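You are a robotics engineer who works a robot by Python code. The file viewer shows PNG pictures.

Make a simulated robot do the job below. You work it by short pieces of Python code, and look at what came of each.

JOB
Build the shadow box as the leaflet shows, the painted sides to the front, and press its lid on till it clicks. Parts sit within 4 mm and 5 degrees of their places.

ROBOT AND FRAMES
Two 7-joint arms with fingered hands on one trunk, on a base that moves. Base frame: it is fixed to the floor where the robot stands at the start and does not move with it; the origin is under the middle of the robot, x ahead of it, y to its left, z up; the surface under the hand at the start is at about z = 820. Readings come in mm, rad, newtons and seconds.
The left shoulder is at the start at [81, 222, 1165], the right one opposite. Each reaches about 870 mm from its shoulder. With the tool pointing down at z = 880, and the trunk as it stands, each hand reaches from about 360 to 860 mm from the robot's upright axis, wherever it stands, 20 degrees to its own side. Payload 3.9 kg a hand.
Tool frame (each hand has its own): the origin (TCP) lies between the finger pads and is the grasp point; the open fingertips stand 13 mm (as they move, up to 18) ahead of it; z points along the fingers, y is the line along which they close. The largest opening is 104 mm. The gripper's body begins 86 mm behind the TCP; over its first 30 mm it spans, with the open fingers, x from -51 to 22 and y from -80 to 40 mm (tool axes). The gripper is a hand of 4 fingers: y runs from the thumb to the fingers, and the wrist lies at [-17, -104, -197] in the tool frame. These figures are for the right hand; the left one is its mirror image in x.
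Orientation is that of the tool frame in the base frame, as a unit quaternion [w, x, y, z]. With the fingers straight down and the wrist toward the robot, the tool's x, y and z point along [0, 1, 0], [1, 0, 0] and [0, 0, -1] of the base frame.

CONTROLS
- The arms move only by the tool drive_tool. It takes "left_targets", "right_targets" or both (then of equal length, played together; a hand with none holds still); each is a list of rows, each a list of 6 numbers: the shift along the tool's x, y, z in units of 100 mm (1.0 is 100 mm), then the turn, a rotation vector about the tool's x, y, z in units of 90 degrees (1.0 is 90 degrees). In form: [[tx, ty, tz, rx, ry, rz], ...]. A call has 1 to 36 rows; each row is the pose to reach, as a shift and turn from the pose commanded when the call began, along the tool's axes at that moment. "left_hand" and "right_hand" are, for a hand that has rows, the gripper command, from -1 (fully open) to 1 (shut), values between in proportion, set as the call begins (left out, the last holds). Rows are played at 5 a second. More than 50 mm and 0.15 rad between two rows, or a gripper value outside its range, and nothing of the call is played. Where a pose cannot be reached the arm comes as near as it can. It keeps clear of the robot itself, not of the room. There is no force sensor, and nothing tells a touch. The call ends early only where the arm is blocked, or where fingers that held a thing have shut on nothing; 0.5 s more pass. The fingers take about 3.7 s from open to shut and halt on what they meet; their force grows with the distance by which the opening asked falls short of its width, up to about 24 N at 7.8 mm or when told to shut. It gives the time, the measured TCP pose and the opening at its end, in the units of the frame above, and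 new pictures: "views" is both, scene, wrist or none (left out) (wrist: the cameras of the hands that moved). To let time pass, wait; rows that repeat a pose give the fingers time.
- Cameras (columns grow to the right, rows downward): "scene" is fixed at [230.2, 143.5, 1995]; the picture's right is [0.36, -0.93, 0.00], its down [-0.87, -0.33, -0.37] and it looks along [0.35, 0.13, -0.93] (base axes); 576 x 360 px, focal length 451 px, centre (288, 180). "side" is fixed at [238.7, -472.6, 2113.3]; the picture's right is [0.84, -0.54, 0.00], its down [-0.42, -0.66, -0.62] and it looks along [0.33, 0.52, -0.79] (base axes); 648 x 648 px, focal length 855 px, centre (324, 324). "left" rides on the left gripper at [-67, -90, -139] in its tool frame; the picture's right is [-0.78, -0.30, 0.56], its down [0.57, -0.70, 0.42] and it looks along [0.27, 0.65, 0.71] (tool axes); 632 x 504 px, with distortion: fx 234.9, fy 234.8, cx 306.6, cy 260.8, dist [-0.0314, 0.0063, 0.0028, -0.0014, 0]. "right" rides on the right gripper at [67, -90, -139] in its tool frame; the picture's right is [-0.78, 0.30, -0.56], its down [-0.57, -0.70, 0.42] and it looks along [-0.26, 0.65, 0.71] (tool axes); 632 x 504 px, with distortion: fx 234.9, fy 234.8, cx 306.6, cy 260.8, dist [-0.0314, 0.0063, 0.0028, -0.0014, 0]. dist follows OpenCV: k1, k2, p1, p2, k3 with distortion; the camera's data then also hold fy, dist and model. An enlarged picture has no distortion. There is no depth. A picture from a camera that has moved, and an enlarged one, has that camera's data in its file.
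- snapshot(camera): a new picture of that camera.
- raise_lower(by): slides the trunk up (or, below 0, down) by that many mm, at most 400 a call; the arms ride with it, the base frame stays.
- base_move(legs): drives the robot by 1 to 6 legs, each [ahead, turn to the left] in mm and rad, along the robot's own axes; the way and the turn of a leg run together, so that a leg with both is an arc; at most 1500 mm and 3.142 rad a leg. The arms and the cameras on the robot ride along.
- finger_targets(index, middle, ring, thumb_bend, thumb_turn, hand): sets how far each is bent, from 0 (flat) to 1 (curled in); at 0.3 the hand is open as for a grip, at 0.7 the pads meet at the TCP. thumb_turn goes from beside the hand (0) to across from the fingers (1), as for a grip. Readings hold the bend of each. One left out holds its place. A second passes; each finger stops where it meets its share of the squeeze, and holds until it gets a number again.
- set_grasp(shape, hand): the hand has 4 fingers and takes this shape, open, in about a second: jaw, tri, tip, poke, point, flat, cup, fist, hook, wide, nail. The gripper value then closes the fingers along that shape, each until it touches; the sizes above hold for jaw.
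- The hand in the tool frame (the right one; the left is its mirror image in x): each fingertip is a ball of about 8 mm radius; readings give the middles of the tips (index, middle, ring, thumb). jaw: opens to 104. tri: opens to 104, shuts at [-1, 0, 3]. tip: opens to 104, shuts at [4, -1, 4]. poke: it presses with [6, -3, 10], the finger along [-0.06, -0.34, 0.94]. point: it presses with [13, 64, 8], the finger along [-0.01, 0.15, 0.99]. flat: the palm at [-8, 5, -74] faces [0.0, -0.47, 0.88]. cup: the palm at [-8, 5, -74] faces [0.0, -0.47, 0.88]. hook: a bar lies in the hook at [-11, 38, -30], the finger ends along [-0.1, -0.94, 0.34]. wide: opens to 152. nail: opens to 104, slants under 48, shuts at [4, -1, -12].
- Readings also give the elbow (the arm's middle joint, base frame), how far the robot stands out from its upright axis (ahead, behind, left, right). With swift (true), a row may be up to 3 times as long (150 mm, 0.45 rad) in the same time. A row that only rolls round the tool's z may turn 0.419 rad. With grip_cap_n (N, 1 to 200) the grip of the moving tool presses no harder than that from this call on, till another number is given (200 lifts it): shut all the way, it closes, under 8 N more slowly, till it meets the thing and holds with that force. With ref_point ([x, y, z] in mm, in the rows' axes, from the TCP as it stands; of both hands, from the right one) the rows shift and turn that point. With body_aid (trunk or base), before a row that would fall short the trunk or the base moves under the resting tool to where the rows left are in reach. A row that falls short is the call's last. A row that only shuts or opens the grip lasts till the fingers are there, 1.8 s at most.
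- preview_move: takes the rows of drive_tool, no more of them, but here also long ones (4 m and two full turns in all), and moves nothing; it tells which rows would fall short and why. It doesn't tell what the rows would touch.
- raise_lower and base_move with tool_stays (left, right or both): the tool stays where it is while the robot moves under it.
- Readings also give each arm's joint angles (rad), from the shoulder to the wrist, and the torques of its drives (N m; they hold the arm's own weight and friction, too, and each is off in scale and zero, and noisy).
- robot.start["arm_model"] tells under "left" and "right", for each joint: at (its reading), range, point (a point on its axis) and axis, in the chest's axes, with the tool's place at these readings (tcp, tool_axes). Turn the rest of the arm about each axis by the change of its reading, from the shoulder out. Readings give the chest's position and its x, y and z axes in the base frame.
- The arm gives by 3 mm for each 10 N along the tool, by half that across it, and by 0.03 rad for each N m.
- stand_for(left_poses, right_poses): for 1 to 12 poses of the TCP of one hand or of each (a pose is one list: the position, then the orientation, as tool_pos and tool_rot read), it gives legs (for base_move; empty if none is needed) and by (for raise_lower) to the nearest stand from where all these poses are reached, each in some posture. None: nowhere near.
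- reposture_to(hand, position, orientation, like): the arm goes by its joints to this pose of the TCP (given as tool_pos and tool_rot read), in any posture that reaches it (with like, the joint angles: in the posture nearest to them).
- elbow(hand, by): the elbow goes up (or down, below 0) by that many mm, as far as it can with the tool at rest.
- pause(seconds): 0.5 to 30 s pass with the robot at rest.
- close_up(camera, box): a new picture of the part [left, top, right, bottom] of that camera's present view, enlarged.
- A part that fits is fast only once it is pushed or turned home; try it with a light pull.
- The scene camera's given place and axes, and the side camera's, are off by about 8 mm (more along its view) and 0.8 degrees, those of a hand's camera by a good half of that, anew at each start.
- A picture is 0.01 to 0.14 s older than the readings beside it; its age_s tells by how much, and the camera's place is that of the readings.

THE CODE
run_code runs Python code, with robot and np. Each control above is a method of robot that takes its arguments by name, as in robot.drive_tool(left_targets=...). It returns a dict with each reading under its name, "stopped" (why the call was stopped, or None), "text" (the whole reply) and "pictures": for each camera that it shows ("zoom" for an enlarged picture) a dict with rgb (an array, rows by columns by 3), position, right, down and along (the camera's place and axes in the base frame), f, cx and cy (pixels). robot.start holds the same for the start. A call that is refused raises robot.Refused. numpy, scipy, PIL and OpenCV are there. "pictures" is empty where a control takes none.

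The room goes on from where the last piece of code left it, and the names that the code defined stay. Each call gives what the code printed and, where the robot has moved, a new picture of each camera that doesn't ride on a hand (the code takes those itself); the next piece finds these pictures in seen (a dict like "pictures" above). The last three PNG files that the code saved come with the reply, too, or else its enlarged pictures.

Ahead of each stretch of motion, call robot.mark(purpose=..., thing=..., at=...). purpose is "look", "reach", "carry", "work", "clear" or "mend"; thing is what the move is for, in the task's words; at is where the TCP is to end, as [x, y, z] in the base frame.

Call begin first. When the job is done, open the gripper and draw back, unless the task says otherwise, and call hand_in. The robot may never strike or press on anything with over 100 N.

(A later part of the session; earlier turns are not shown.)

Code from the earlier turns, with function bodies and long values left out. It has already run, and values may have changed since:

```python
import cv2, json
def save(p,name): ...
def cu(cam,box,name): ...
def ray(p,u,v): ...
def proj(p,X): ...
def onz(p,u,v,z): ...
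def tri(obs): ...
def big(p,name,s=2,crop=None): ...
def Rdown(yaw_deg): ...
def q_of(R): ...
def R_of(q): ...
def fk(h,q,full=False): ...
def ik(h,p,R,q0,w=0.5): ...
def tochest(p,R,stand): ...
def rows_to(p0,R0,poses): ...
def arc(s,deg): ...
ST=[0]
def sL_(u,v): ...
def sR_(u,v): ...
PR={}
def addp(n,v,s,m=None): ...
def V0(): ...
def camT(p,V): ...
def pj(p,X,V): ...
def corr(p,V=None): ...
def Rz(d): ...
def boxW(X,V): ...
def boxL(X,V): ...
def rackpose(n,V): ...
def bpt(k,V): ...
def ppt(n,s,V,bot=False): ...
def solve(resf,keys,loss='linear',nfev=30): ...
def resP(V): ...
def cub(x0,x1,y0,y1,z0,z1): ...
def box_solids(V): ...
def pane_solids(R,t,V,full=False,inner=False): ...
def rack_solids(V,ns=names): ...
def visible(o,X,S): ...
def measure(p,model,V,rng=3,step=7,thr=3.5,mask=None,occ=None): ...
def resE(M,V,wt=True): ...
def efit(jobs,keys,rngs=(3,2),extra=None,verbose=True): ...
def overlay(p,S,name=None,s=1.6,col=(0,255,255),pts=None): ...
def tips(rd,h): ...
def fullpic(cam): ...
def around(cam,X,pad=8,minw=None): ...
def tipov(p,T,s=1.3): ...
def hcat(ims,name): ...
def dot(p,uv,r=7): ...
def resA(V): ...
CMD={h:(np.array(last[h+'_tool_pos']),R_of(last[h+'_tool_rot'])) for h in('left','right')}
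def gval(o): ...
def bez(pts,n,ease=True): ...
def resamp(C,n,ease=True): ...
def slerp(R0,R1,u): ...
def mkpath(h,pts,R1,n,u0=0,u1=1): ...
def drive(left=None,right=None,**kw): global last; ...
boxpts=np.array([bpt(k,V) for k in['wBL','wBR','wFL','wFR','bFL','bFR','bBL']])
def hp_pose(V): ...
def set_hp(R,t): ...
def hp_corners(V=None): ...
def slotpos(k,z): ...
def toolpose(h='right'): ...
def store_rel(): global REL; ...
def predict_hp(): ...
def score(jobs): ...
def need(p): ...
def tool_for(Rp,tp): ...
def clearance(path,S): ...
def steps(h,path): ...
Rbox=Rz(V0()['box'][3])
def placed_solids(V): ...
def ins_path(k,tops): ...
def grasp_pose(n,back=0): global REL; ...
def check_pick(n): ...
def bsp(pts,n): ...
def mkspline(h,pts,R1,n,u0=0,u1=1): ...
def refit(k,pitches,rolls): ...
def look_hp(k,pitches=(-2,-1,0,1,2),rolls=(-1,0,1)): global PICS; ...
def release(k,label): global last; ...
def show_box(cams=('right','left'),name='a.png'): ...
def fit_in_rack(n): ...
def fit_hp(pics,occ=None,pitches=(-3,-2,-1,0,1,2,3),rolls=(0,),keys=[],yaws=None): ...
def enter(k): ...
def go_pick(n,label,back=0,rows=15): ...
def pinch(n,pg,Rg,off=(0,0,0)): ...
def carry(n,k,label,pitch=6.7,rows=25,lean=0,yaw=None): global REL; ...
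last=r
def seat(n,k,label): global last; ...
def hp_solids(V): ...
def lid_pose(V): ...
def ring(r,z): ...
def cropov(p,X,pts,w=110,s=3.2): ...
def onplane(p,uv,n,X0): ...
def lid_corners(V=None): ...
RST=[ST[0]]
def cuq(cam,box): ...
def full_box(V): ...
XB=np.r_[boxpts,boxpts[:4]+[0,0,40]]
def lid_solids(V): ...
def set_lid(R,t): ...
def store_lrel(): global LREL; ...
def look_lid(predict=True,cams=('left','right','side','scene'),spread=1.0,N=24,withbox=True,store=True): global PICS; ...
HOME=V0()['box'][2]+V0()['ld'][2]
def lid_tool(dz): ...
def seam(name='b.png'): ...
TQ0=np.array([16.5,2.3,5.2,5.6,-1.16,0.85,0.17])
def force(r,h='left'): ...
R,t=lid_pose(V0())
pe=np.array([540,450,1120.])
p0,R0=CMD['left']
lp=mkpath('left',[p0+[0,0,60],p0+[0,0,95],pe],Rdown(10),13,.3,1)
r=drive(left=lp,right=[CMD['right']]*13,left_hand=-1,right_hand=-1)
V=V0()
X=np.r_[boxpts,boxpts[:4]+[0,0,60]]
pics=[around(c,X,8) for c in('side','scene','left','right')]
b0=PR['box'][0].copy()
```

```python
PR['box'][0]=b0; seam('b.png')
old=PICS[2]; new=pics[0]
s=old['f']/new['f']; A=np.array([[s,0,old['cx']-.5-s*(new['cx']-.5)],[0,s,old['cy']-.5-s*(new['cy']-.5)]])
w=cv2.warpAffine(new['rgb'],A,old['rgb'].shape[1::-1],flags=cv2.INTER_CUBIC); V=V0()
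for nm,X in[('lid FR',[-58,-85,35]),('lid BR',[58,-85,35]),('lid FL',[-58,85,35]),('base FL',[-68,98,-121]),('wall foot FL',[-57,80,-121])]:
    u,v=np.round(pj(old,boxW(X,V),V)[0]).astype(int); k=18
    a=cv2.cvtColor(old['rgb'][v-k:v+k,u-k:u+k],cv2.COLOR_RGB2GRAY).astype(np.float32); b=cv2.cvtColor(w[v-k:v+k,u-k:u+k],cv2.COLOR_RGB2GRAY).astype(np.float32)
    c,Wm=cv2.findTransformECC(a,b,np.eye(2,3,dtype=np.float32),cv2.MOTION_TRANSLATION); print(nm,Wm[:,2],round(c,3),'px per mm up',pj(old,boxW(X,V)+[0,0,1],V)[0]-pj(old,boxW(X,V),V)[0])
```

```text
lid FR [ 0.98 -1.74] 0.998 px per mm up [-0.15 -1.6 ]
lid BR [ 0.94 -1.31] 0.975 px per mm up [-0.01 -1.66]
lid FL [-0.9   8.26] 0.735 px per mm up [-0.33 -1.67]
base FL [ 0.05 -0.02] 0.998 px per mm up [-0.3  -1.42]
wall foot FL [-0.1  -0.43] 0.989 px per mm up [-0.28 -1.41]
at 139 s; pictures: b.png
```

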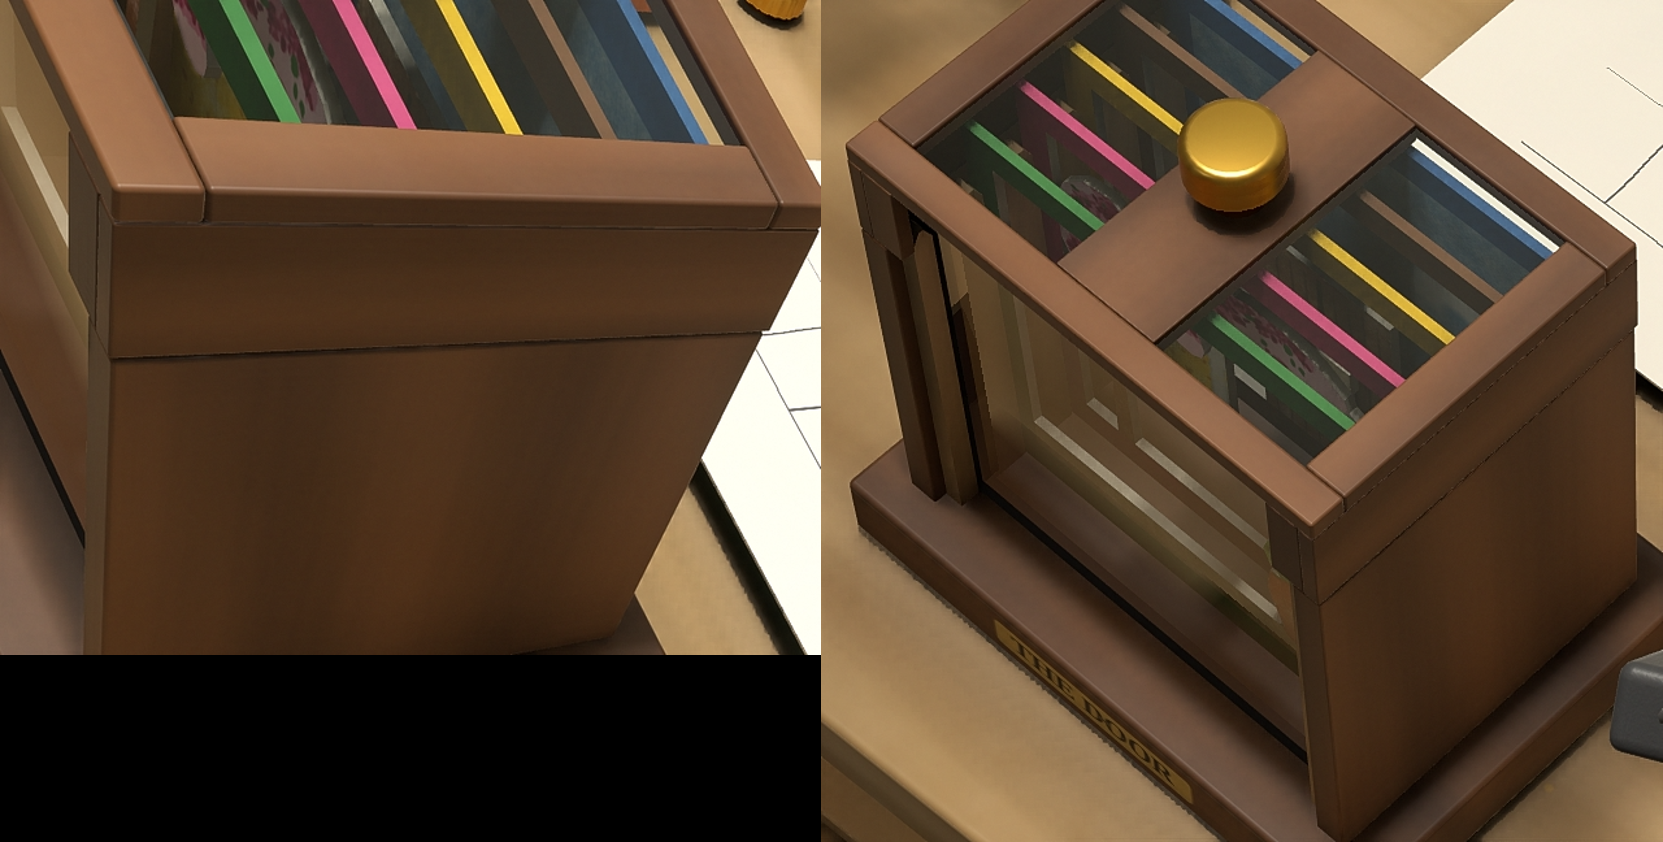

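```python
SIDE_HOME=PICS[2]; RIGHT_HOME=PICS[1]
def vs_home():
    old=SIDE_HOME; new=around('side',np.r_[boxpts,boxpts[:4]+[0,0,50]],6)
    s=old['f']/new['f']; A=np.array([[s,0,old['cx']-.5-s*(new['cx']-.5)],[0,s,old['cy']-.5-s*(new['cy']-.5)]])
    w=cv2.warpAffine(new['rgb'],A,old['rgb'].shape[1::-1],flags=cv2.INTER_CUBIC); V=V0()
    for nm,X in[('lid FR',[-58,-85,35]),('lid BR',[58,-85,35]),('lid window',[-46,-18,35]),('base FL',[-68,98,-121])]:
        u,v=np.round(pj(old,boxW(X,V),V)[0]).astype(int); k=18
        a=cv2.cvtColor(old['rgb'][v-k:v+k,u-k:u+k],cv2.COLOR_RGB2GRAY).astype(np.float32); b=cv2.cvtColor(w[v-k:v+k,u-k:u+k],cv2.COLOR_RGB2GRAY).astype(np.float32)
        try: c,Wm=cv2.findTransformECC(a,b,np.eye(2,3,dtype=np.float32),cv2.MOTION_TRANSLATION); print('  ',nm,Wm[:,2],round(c,3))
        except Exception as e: print('  ',nm,'no match')
pg,Rg=lid_tool(-2.3)
robot.mark(purpose='mend',thing='lid',at=list(pg))
r=drive(left=mkpath('left',[pg+[0,0,105],pg+[0,0,85],pg+[0,0,55],pg],Rg,16,0,.6),left_hand=gval(44))
print('force',force(r)); vs_home()
r=drive(left=[CMD['left']],left_hand=1)
print('force',force(r)); vs_home(); seam()
```

```text
left pos [587.2, 274.4, 1021.7] err [1.79 0.37 1.12] rot err [ 0.25 -0.1   0.18] open 43.3 
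 tips [[-9.2, 28.7, 4.6], [10.4, 29.7, 4.0], [30.2, -6.2, -54.0], [0.5, -31.0, 2.3]] 
 q [0.585, 0.709, -0.846, 2.108, 0.326, -1.485, 1.073] tq [16.92, 2.31, 5.0, 5.74, -0.95, 0.61, 0.06]
t 142.4 stopped None chest [95.0, 16.4, 1292.0]
force [-1.88  0.62  0.44]
   lid FR [ 0.96 -1.72] 0.999
   lid BR [ 1.04 -1.24] 0.98
   lid window [ 0.58 -1.9 ] 0.978
   base FL [0.03 0.07] 0.998
left pos [587.1, 274.0, 1021.8] err [ 1.69 -0.03  1.22] rot err [ 0.25 -0.1   0.18] open 17.5 
 tips [[-8.0, 16.3, 4.1], [10.4, 16.0, 2.7], [29.9, -7.1, -58.8], [0.0, -19.2, 3.2]] 
 q [0.585, 0.709, -0.846, 2.11, 0.326, -1.487, 1.073] tq [16.77, 2.64, 5.29, 5.47, -1.06, 0.57, 0.06]
t 144.1 stopped None chest [95.0, 16.3, 1292.0]
force [-1.2   1.05  0.3 ]
   lid FR [ 0.26 -2.92] 0.996
   lid BR [ 0.11 -2.33] 0.967
   lid window [-0.04 -2.75] 0.96
   base FL [0.04 0.06] 0.998
at 144 s; pictures: scene, side, b.png
```

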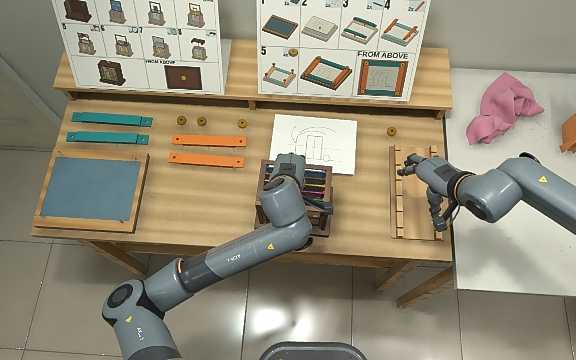

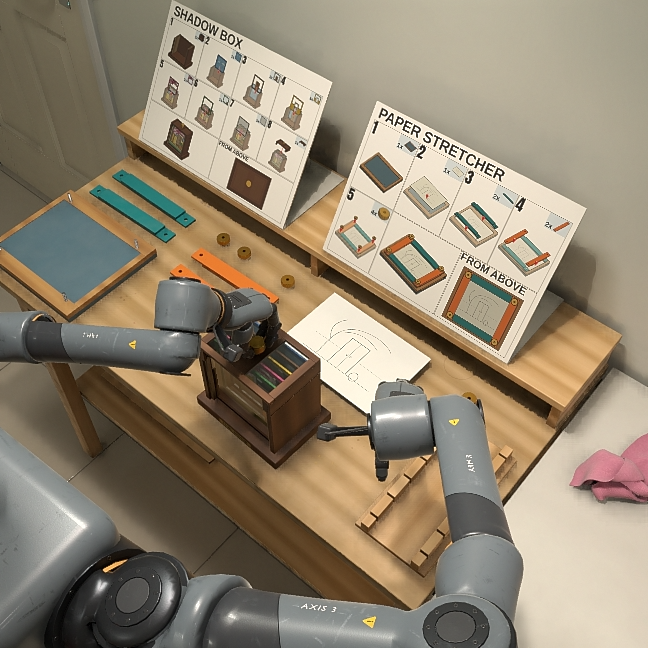

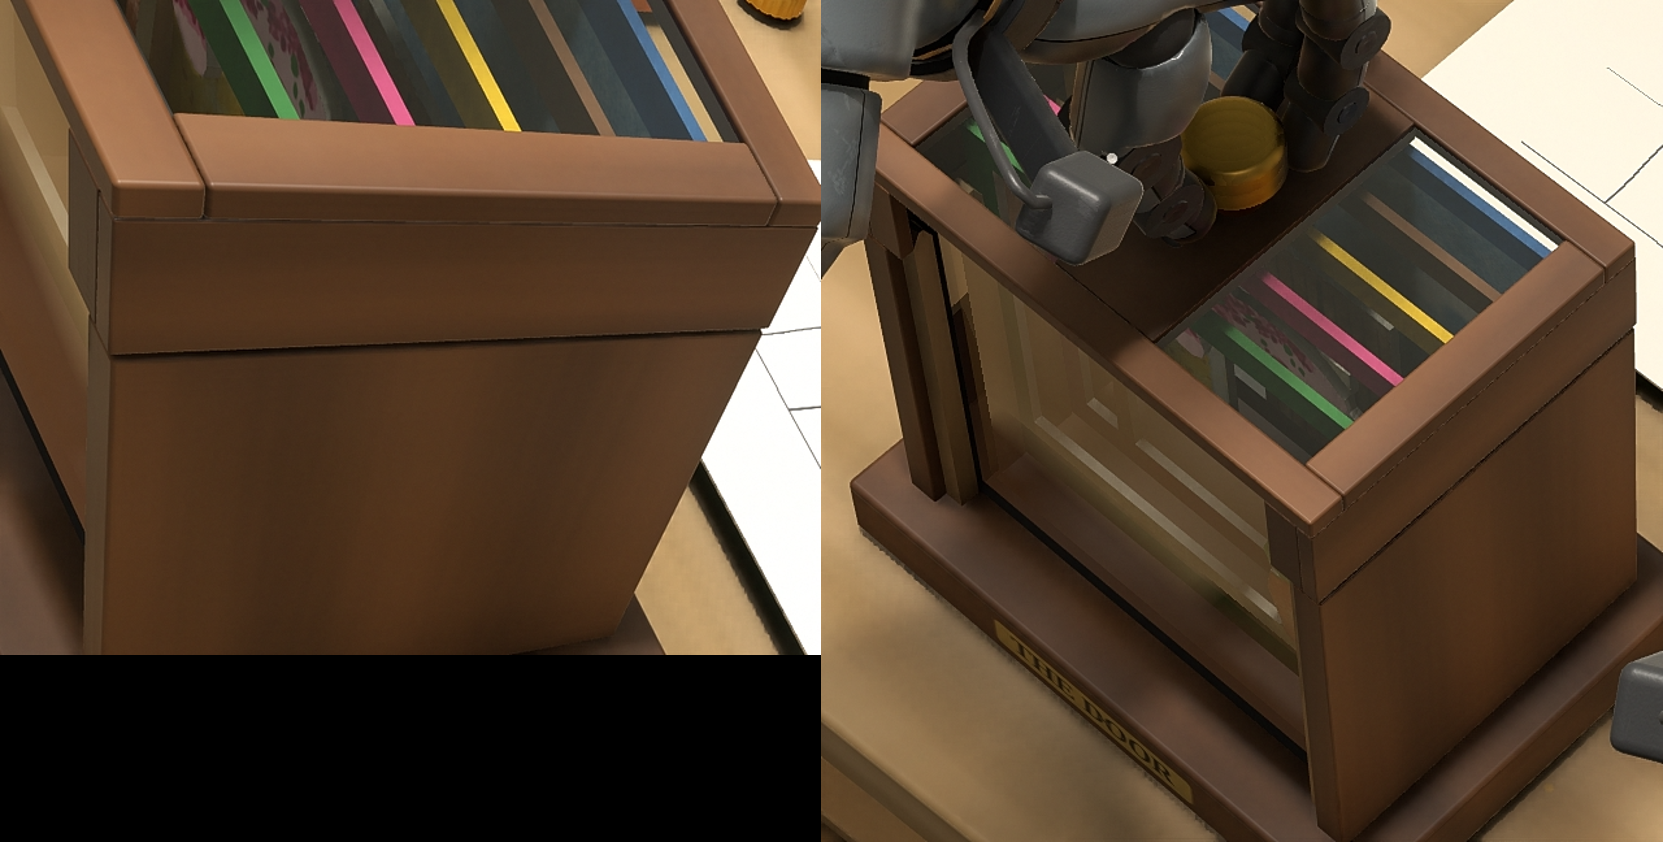

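```python
RST[0]=ST[0]; nr='n_right%d'%RST[0]
pr_=around('right',XB,8); PR[nr][2]=np.array([1.2,1.2,1.2,.12,.12,.12])
set_lid(Rbox,np.r_[V0()['box'][:2],HOME])
efit([(pr_,box_solids,dict(occ=lid_solids(V0())+placed_solids(V0())))],[nr],(6,4,2,1.5)); print(PR[nr][0])
look_lid(False,N=12)
robot.mark(purpose='mend',thing='lid',at=list(lid_tool(-1)[0]))
p0,R0=CMD['left']
r=drive(left=[(p0+[0,0,z],R0) for z in(2,6,13,22,30,35)]+[lid_tool(z) for z in(32,25,17,11,8.5)])
print('force',force(r))
look_lid(N=16)
```

```text
[('right', 200, 0.19)]
[ 0.58  0.36  0.27  0.   -0.04 -0.03]
scores [(830, 1003.1, 14.6, 0.0, 0.1), (830, 1003.1, 14.6, 0.0, 0.1), (830, 1003.1, 14.6, 0.0, 0.1), (830, 1003.1, 14.6, 0.0, 0.1), (830, 1003.1, 14.6, 0.0, 0.1)]
[('left', 379, 0.37), ('left', 114, 0.26), ('right', 425, 0.3), ('side', 431, 0.3), ('scene', 202, 0.4)]
lid [ 586.85  275.68 1003.13   14.55    0.04    0.06] cam [-1.26  0.57 -0.56  0.03  0.16 -0.09]
lid in hand [ 1.22  1.13 17.51] ypr [-1.21  2.36  0.08]
skirt corners off home (BL,BR,FL,FR)
 [[0.49 0.12 0.88]
 [0.14 0.12 0.71]
 [0.49 0.35 0.96]
 [0.14 0.36 0.8 ]]
left pos [586.7, 275.8, 1028.6] err [1.58 2.04 0.36] rot err [ 0.23 -0.13 -0.19] open 15.5 
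 tips [[-7.6, 16.4, 5.2], [10.4, 16.0, 2.7], [29.6, -3.8, -65.0], [1.3, -18.5, 2.9]] 
 q [0.588, 0.703, -0.831, 2.122, 0.335, -1.51, 1.065] tq [16.55, 2.6, 5.21, 5.74, -1.18, 0.87, 0.11]
t 146.7 stopped None chest [95.3, 16.5, 1292.0]
force [-0.14  0.07  0.24]
scores [(837, 1010.7, 13.4, 0.0, 1.2), (837, 1010.7, 13.4, 0.0, 1.2), (837, 1010.7, 13.4, 0.0, 1.2), (837, 1010.7, 13.4, 0.0, 1.2), (837, 1010.7, 13.4, 0.0, 1.2)]
[('left', 377, 0.34), ('left', 132, 0.4), ('right', 415, 0.29), ('side', 429, 0.33), ('scene', 210, 0.42)]
lid [ 586.12  276.16 1010.62   13.4     0.11    1.23] cam [-0.89 -0.28 -0.97 -0.03  0.04  0.07]
lid in hand [ 2.07  0.89 17.67] ypr [-2.49  2.47  1.25]
skirt corners off home (BL,BR,FL,FR)
 [[ 1.59  0.3  10.06]
 [-2.21  0.38  6.4 ]
 [ 1.62  2.88 10.27]
 [-2.18  2.96  6.62]]
at 147 s; pictures: scene, side, a.png
```

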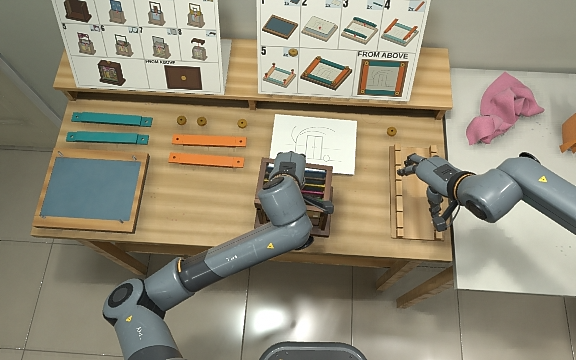

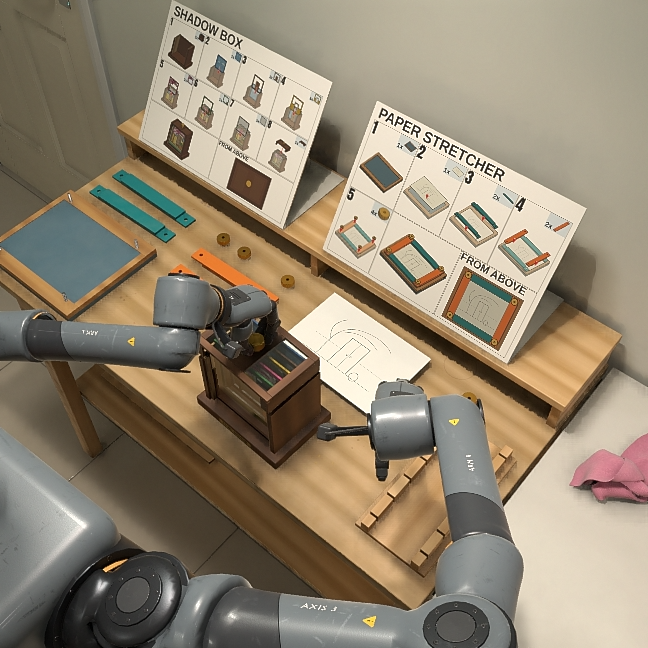

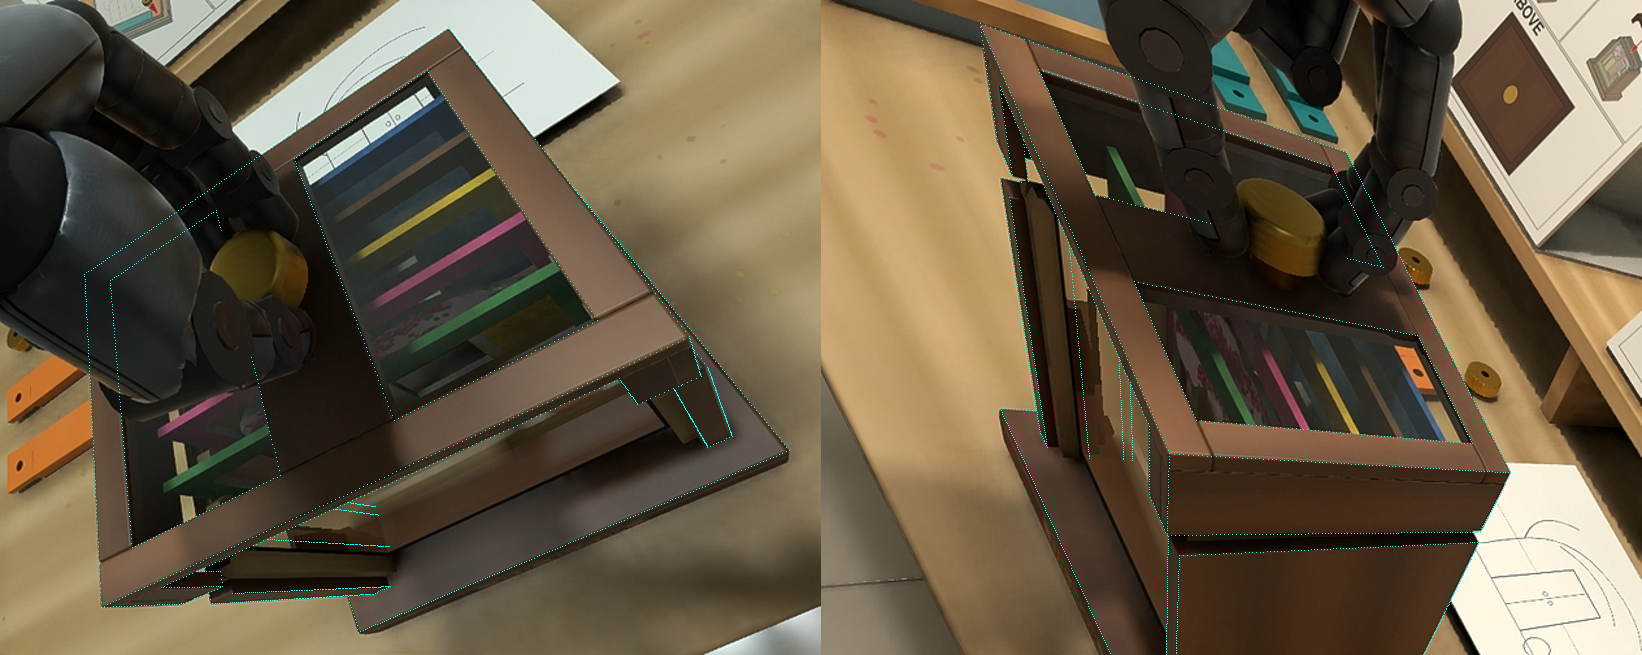

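```python
robot.mark(purpose='work',thing='lid',at=list(lid_tool(-1)[0]))
r=drive(left=[lid_tool(z) for z in(8,7.2,5.5,3.5,1.5,-0.5,-3,-6,-9,-12,-14,-15)])
print('force',force(r)); vs_home(); seam()
```

```text
left pos [585.5, 274.3, 1019.8] err [ 0.01  0.96 14.85] rot err [ 0.06 -0.9   0.32] open 15.5 
 tips [[-7.7, 16.2, 4.0], [10.4, 16.0, 2.7], [29.6, -3.8, -65.0], [1.3, -18.5, 2.9]] 
 q [0.565, 0.703, -0.846, 2.103, 0.298, -1.466, 1.108] tq [6.42, 1.13, -0.66, 0.86, 1.4, -0.13, 0.02]
t 149.4 stopped None chest [92.3, 14.9, 1292.3]
force [  0.59  -1.23 -18.34]
   lid FR [ 2.31 -0.2 ] 0.987
   lid BR [ 0.34 -1.13] 0.978
   lid window [1.  0.2] 0.986
   base FL [0.05 0.08] 0.998
at 149 s; pictures: scene, side, b.png
```

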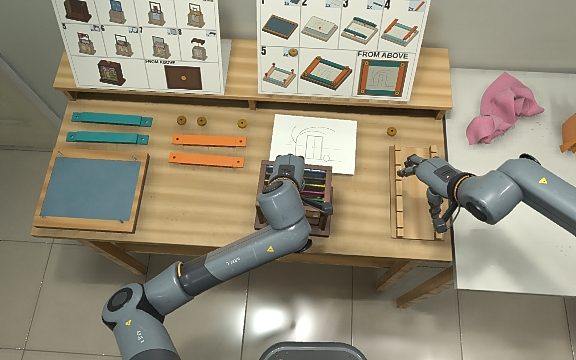

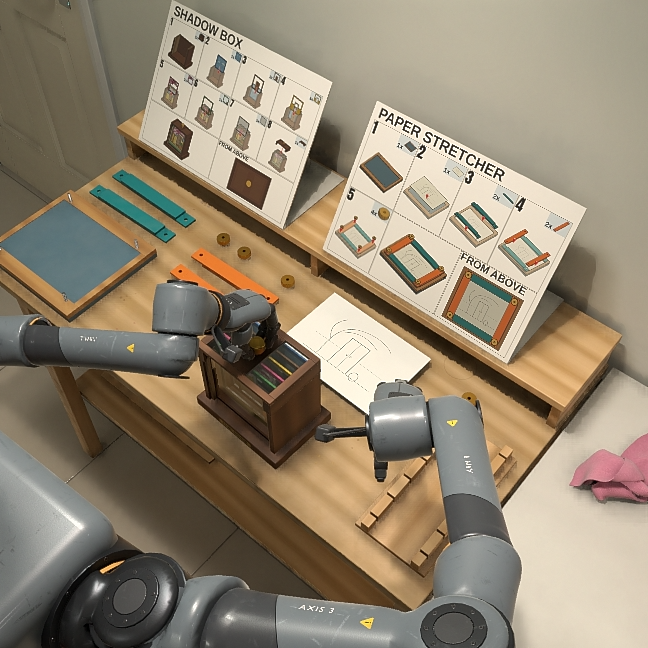

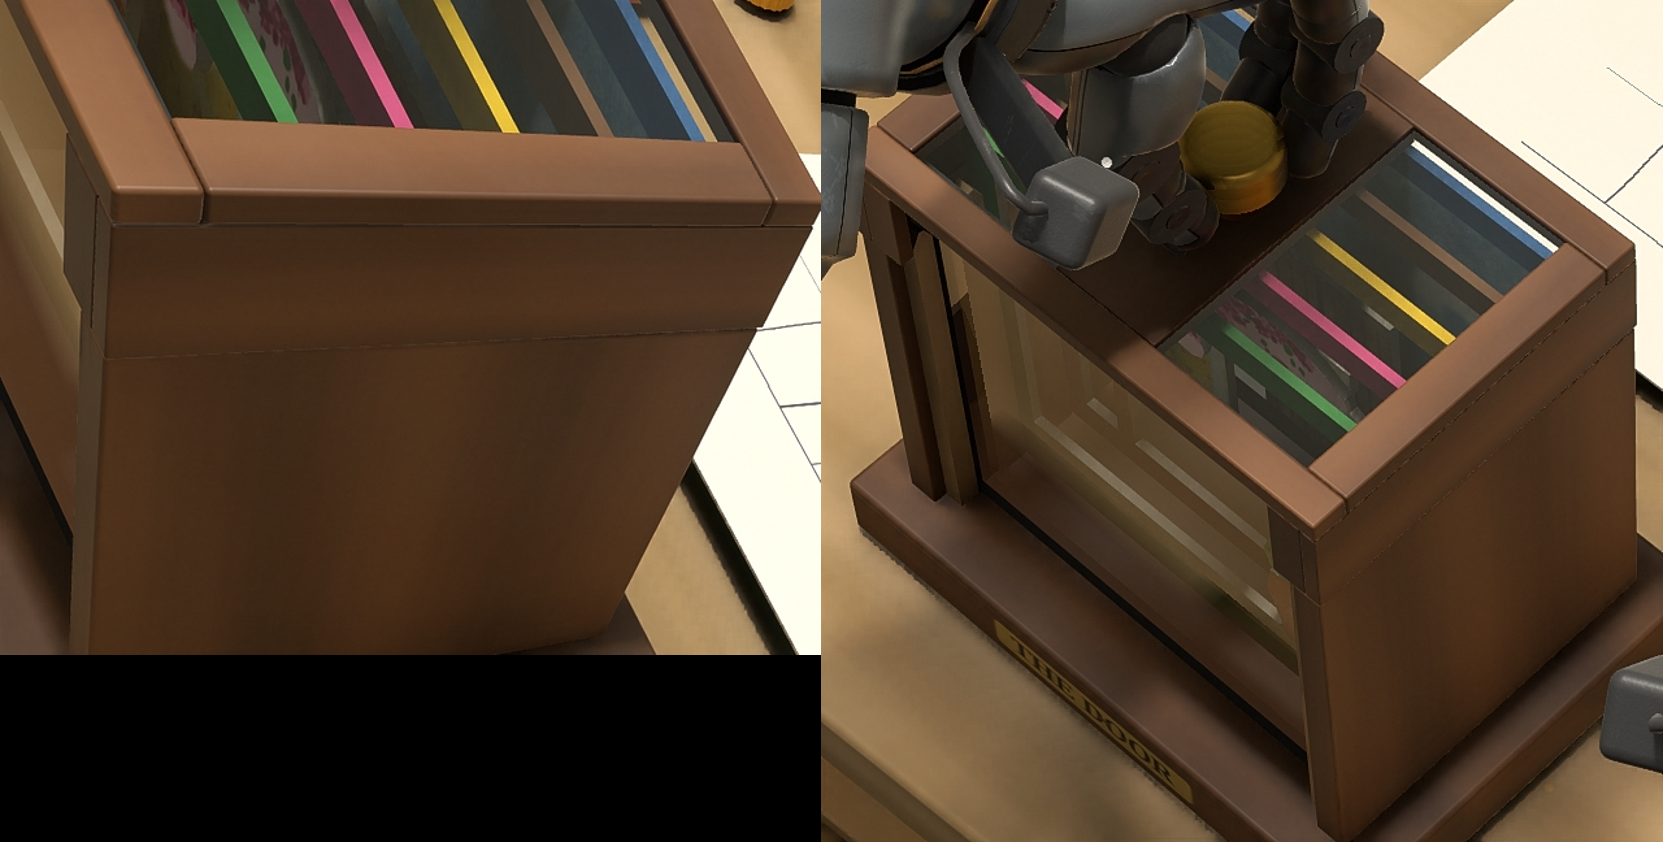

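```python
SIDE_HOME0=SIDE_HOME
SIDE_HOME=around('side',np.r_[boxpts,boxpts[:4]+[0,0,50]],6)
r=drive(left=[lid_tool(z) for z in(-12,-8,-4.5,-2,-1)])
print('force',force(r)); vs_home(); seam()
```

```text
left pos [586.3, 274.2, 1020.0] err [0.81 0.86 1.05] rot err [ 0.03 -0.17  0.31] open 15.0 
 tips [[-8.2, 15.9, 5.0], [11.2, 15.1, 4.0], [29.6, -3.8, -65.0], [1.3, -18.5, 2.9]] 
 q [0.569, 0.703, -0.84, 2.11, 0.314, -1.484, 1.103] tq [16.57, 1.3, 4.58, 6.17, -0.68, 1.15, 0.14]
t 150.5 stopped None chest [96.0, 16.8, 1293.1]
force [-1.13 -2.04 -0.51]
   lid FR [-0.01 -0.  ] 1.0
   lid BR [-0.02 -0.03] 1.0
   lid window [-0.05 -0.08] 0.998
   base FL [0.   0.02] 1.0
at 151 s; pictures: scene, side, b.png
```

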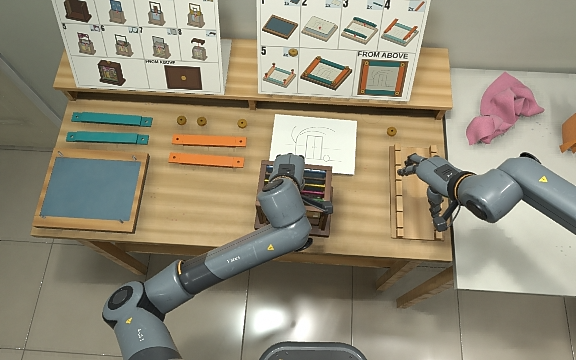

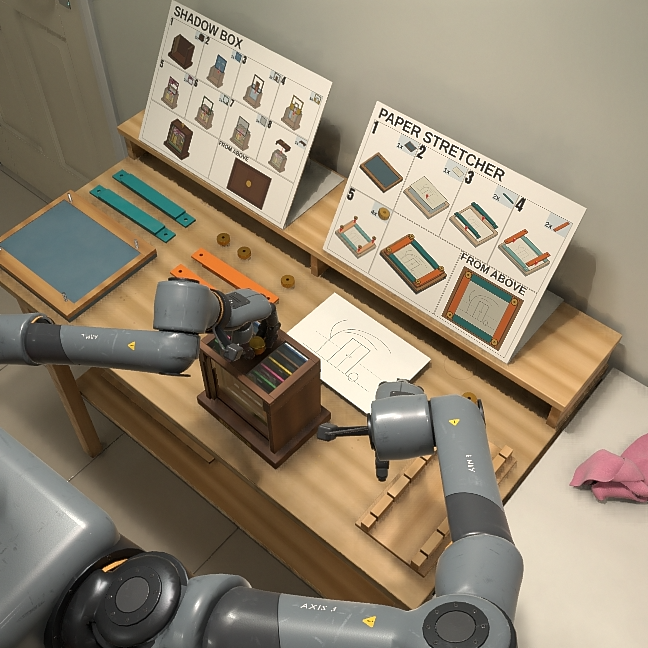

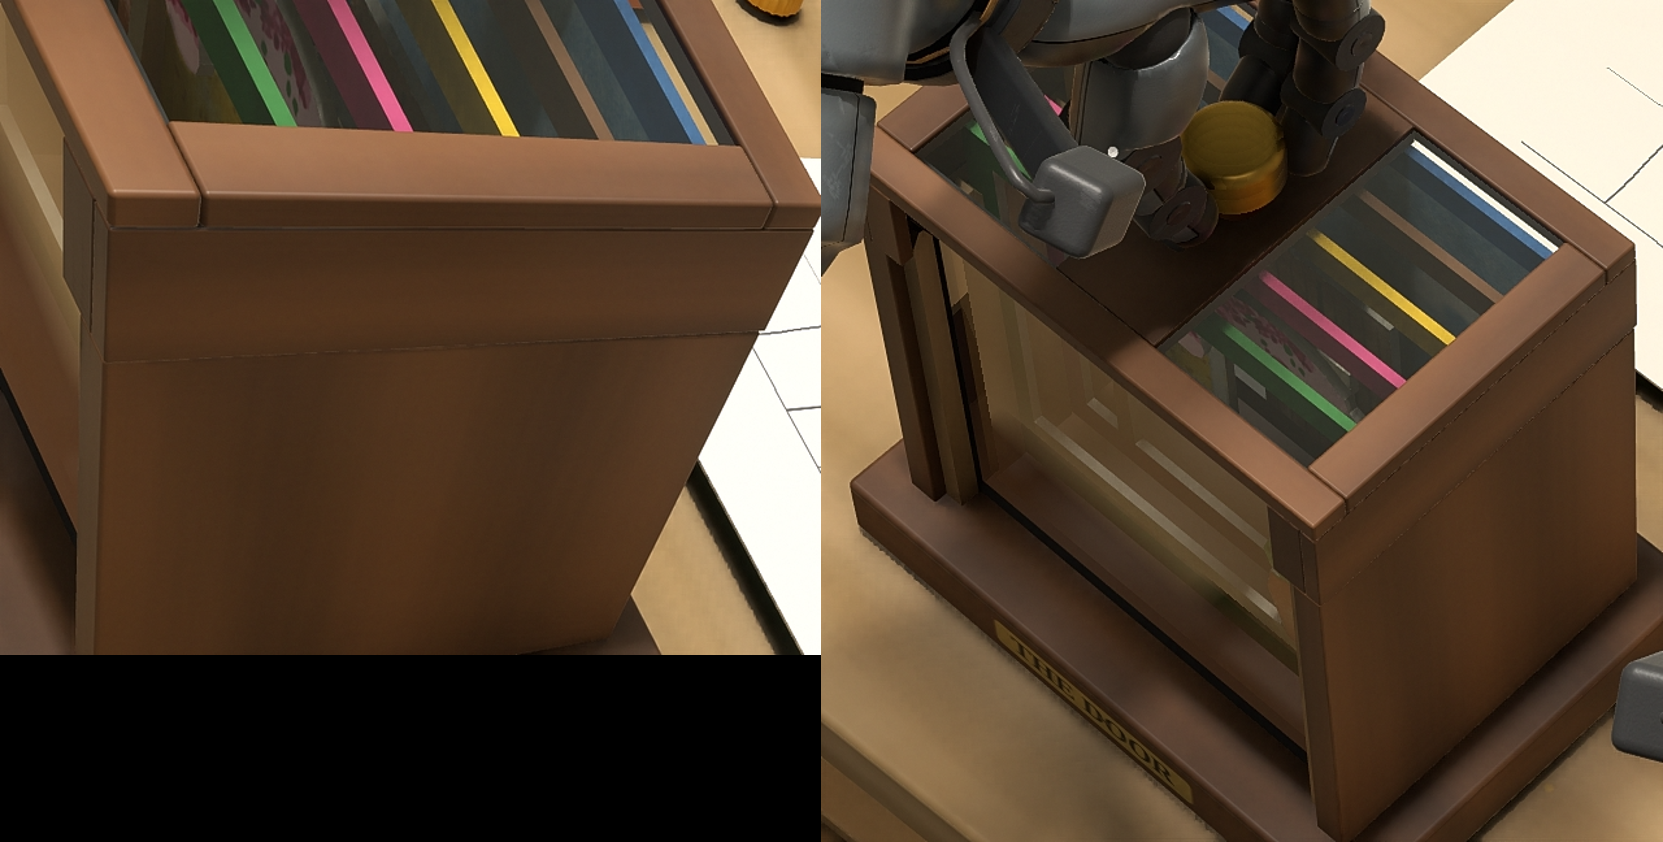

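```python
r=drive(left=[lid_tool(z) for z in(0.2,1.0)])
print('force',force(r)); vs_home()
```

```text
left pos [586.3, 274.2, 1020.2] err [ 0.81  0.86 -0.75] rot err [ 0.01 -0.    0.22] open 15.0 
 tips [[-8.2, 15.9, 5.0], [11.2, 15.1, 4.0], [29.6, -3.8, -65.0], [1.3, -18.5, 2.9]] 
 q [0.571, 0.702, -0.84, 2.11, 0.316, -1.485, 1.101] tq [19.11, 1.12, 5.45, 7.23, -1.21, 1.56, 0.29]
t 151.0 stopped None chest [96.5, 16.8, 1293.2]
force [-0.55 -2.81  3.06]
   lid FR [0. 0.] 1.0
   lid BR [-0.01 -0.03] 1.0
   lid window [-0.09 -0.09] 0.997
   base FL [0.   0.01] 1.0
at 151 s; pictures: scene, side, 615_zoom.png
```

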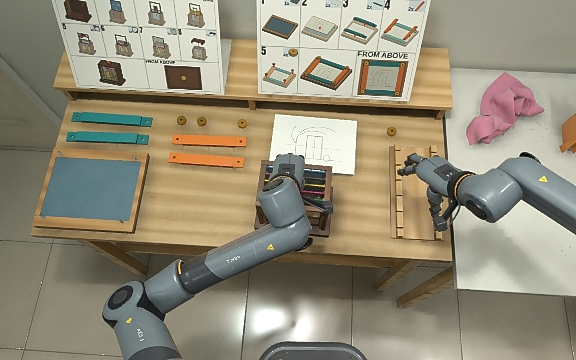

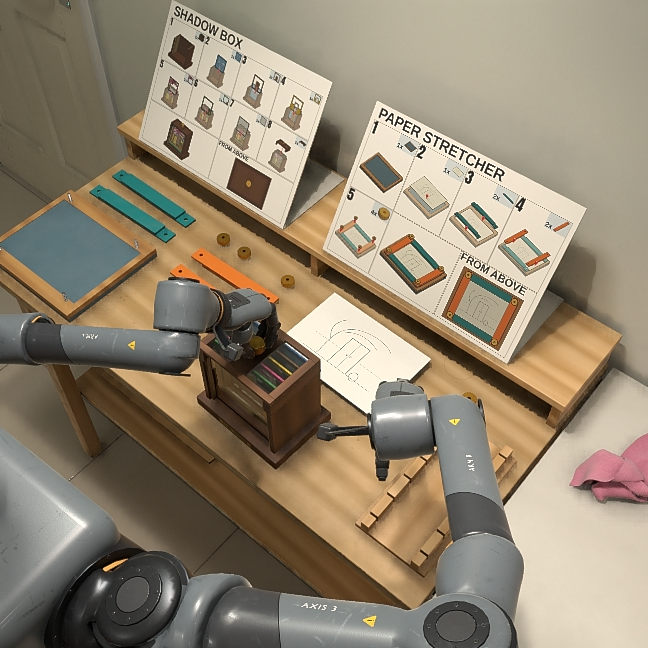

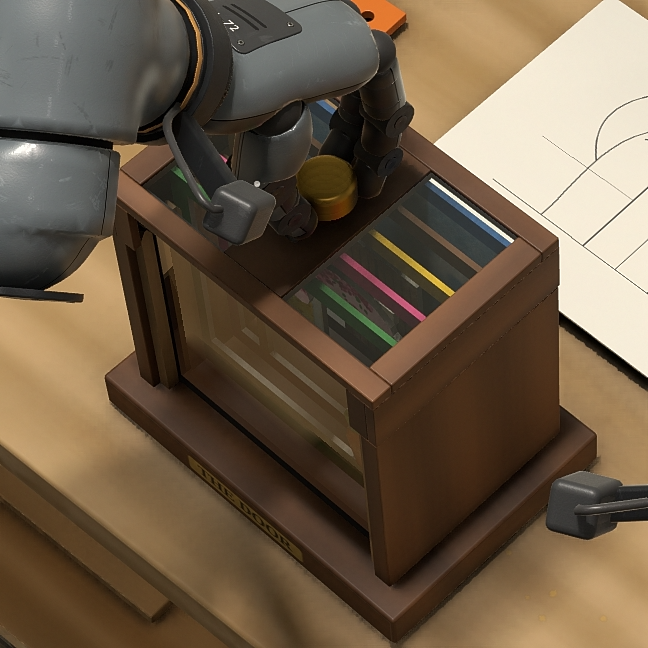

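```python
r=drive(left=[lid_tool(z) for z in(-1.5,-3.5)])
print('force',force(r))
robot.mark(purpose='clear',thing='lid',at=list(pe))
r=drive(left=[CMD['left']],left_hand=gval(44))
print('force',force(r)); vs_home(); seam()
```

```text
left pos [586.4, 274.2, 1019.9] err [0.91 0.86 3.45] rot err [ 0.06 -0.32  0.22] open 15.0 
 tips [[-8.2, 15.8, 3.7], [11.2, 15.1, 4.0], [29.6, -3.8, -65.0], [1.3, -18.5, 2.9]] 
 q [0.569, 0.702, -0.841, 2.108, 0.311, -1.48, 1.103] tq [15.99, 1.3, 3.98, 5.37, -0.65, 1.13, 0.21]
t 151.6 stopped None chest [95.6, 16.6, 1293.4]
force [ 0.46 -2.22 -2.6 ]
left pos [587.2, 271.8, 1018.3] err [ 1.71 -1.54  1.85] rot err [ 0.04 -0.17  0.06] open 43.7 
 tips [[-9.0, 29.8, 3.4], [11.3, 30.3, 3.8], [30.1, -7.2, -54.6], [0.1, -31.9, 2.1]] 
 q [0.567, 0.7, -0.843, 2.105, 0.311, -1.478, 1.103] tq [16.1, 2.89, 4.84, 5.93, -1.01, 0.6, 0.1]
t 153.1 stopped None chest [96.3, 16.6, 1293.3]
force [-1.96  0.84  0.35]
   lid FR [0.02 0.01] 1.0
   lid BR [0.03 0.  ] 1.0
   lid window [0.19 0.2 ] 0.974
   base FL [ 0.01 -0.  ] 1.0
at 153 s; pictures: scene, side, b.png
```

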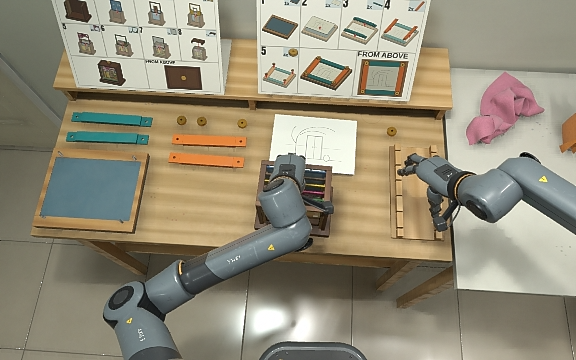

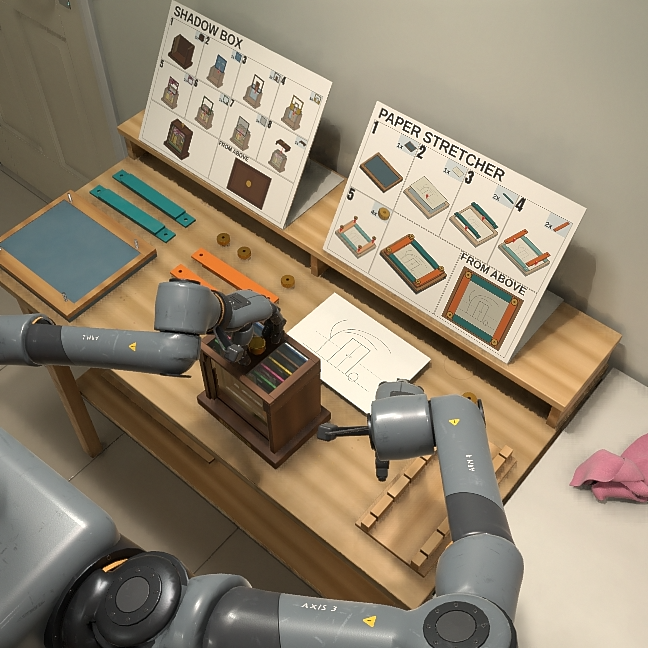

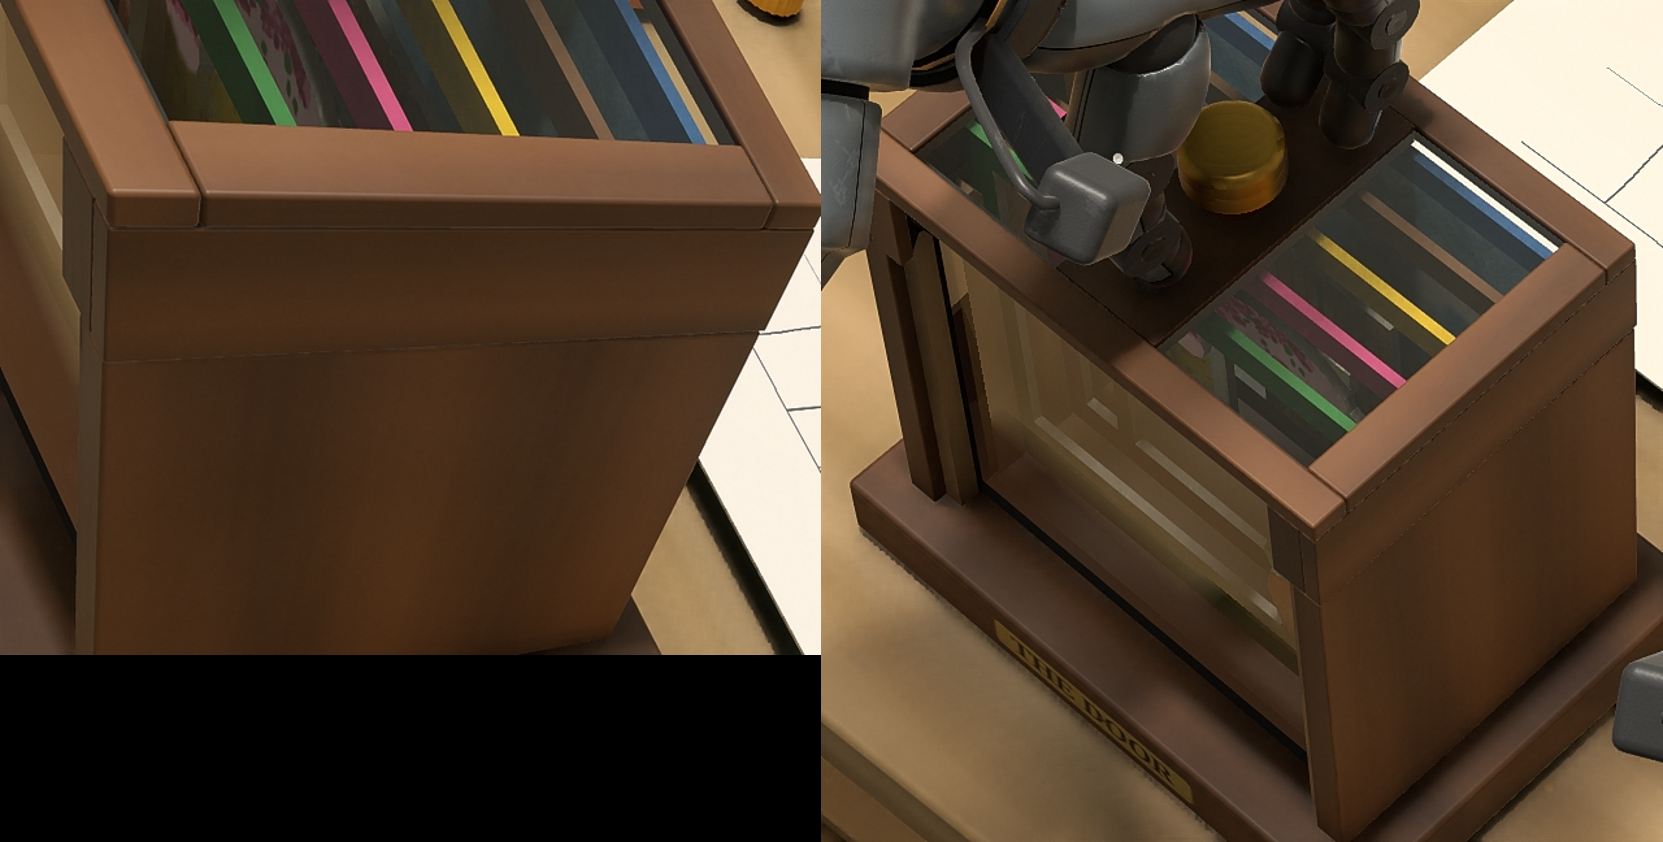

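```python
p0,R0=CMD['left']
r=drive(left=mkpath('left',[p0+[0,0,60],p0+[0,0,95],pe],Rdown(10),13,.3,1),left_hand=-1)
vs_home(); seam()
X=np.r_[boxpts,boxpts[:4]+[0,0,60]]
hcat([overlay(around(c,X,8),[],s=1.4) for c in('left','scene')],'a.png')
```

```text
left pos [540.4, 449.5, 1120.9] err [ 0.4 -0.5  0.9] rot err [-0.13 -0.34  0.14] open 96.8 
 tips [[-12.1, 57.4, 2.3], [11.7, 59.7, 3.8], [30.1, -7.2, -54.6], [0.2, -59.6, 0.9]] 
 q [0.414, 1.03, -0.246, 2.166, 0.883, -1.447, 0.597] tq [15.91, 8.41, 5.37, 3.68, -0.87, 0.83, 0.16]
t 156.1 stopped None chest [96.2, 16.7, 1293.6]
   lid FR [-0.02 -0.04] 0.999
   lid BR [0.01 0.03] 1.0
   lid window [19.21 14.32] 0.623
   base FL [-0.05  0.08] 0.997
at 158 s; pictures: scene, side, b.png, a.png
```

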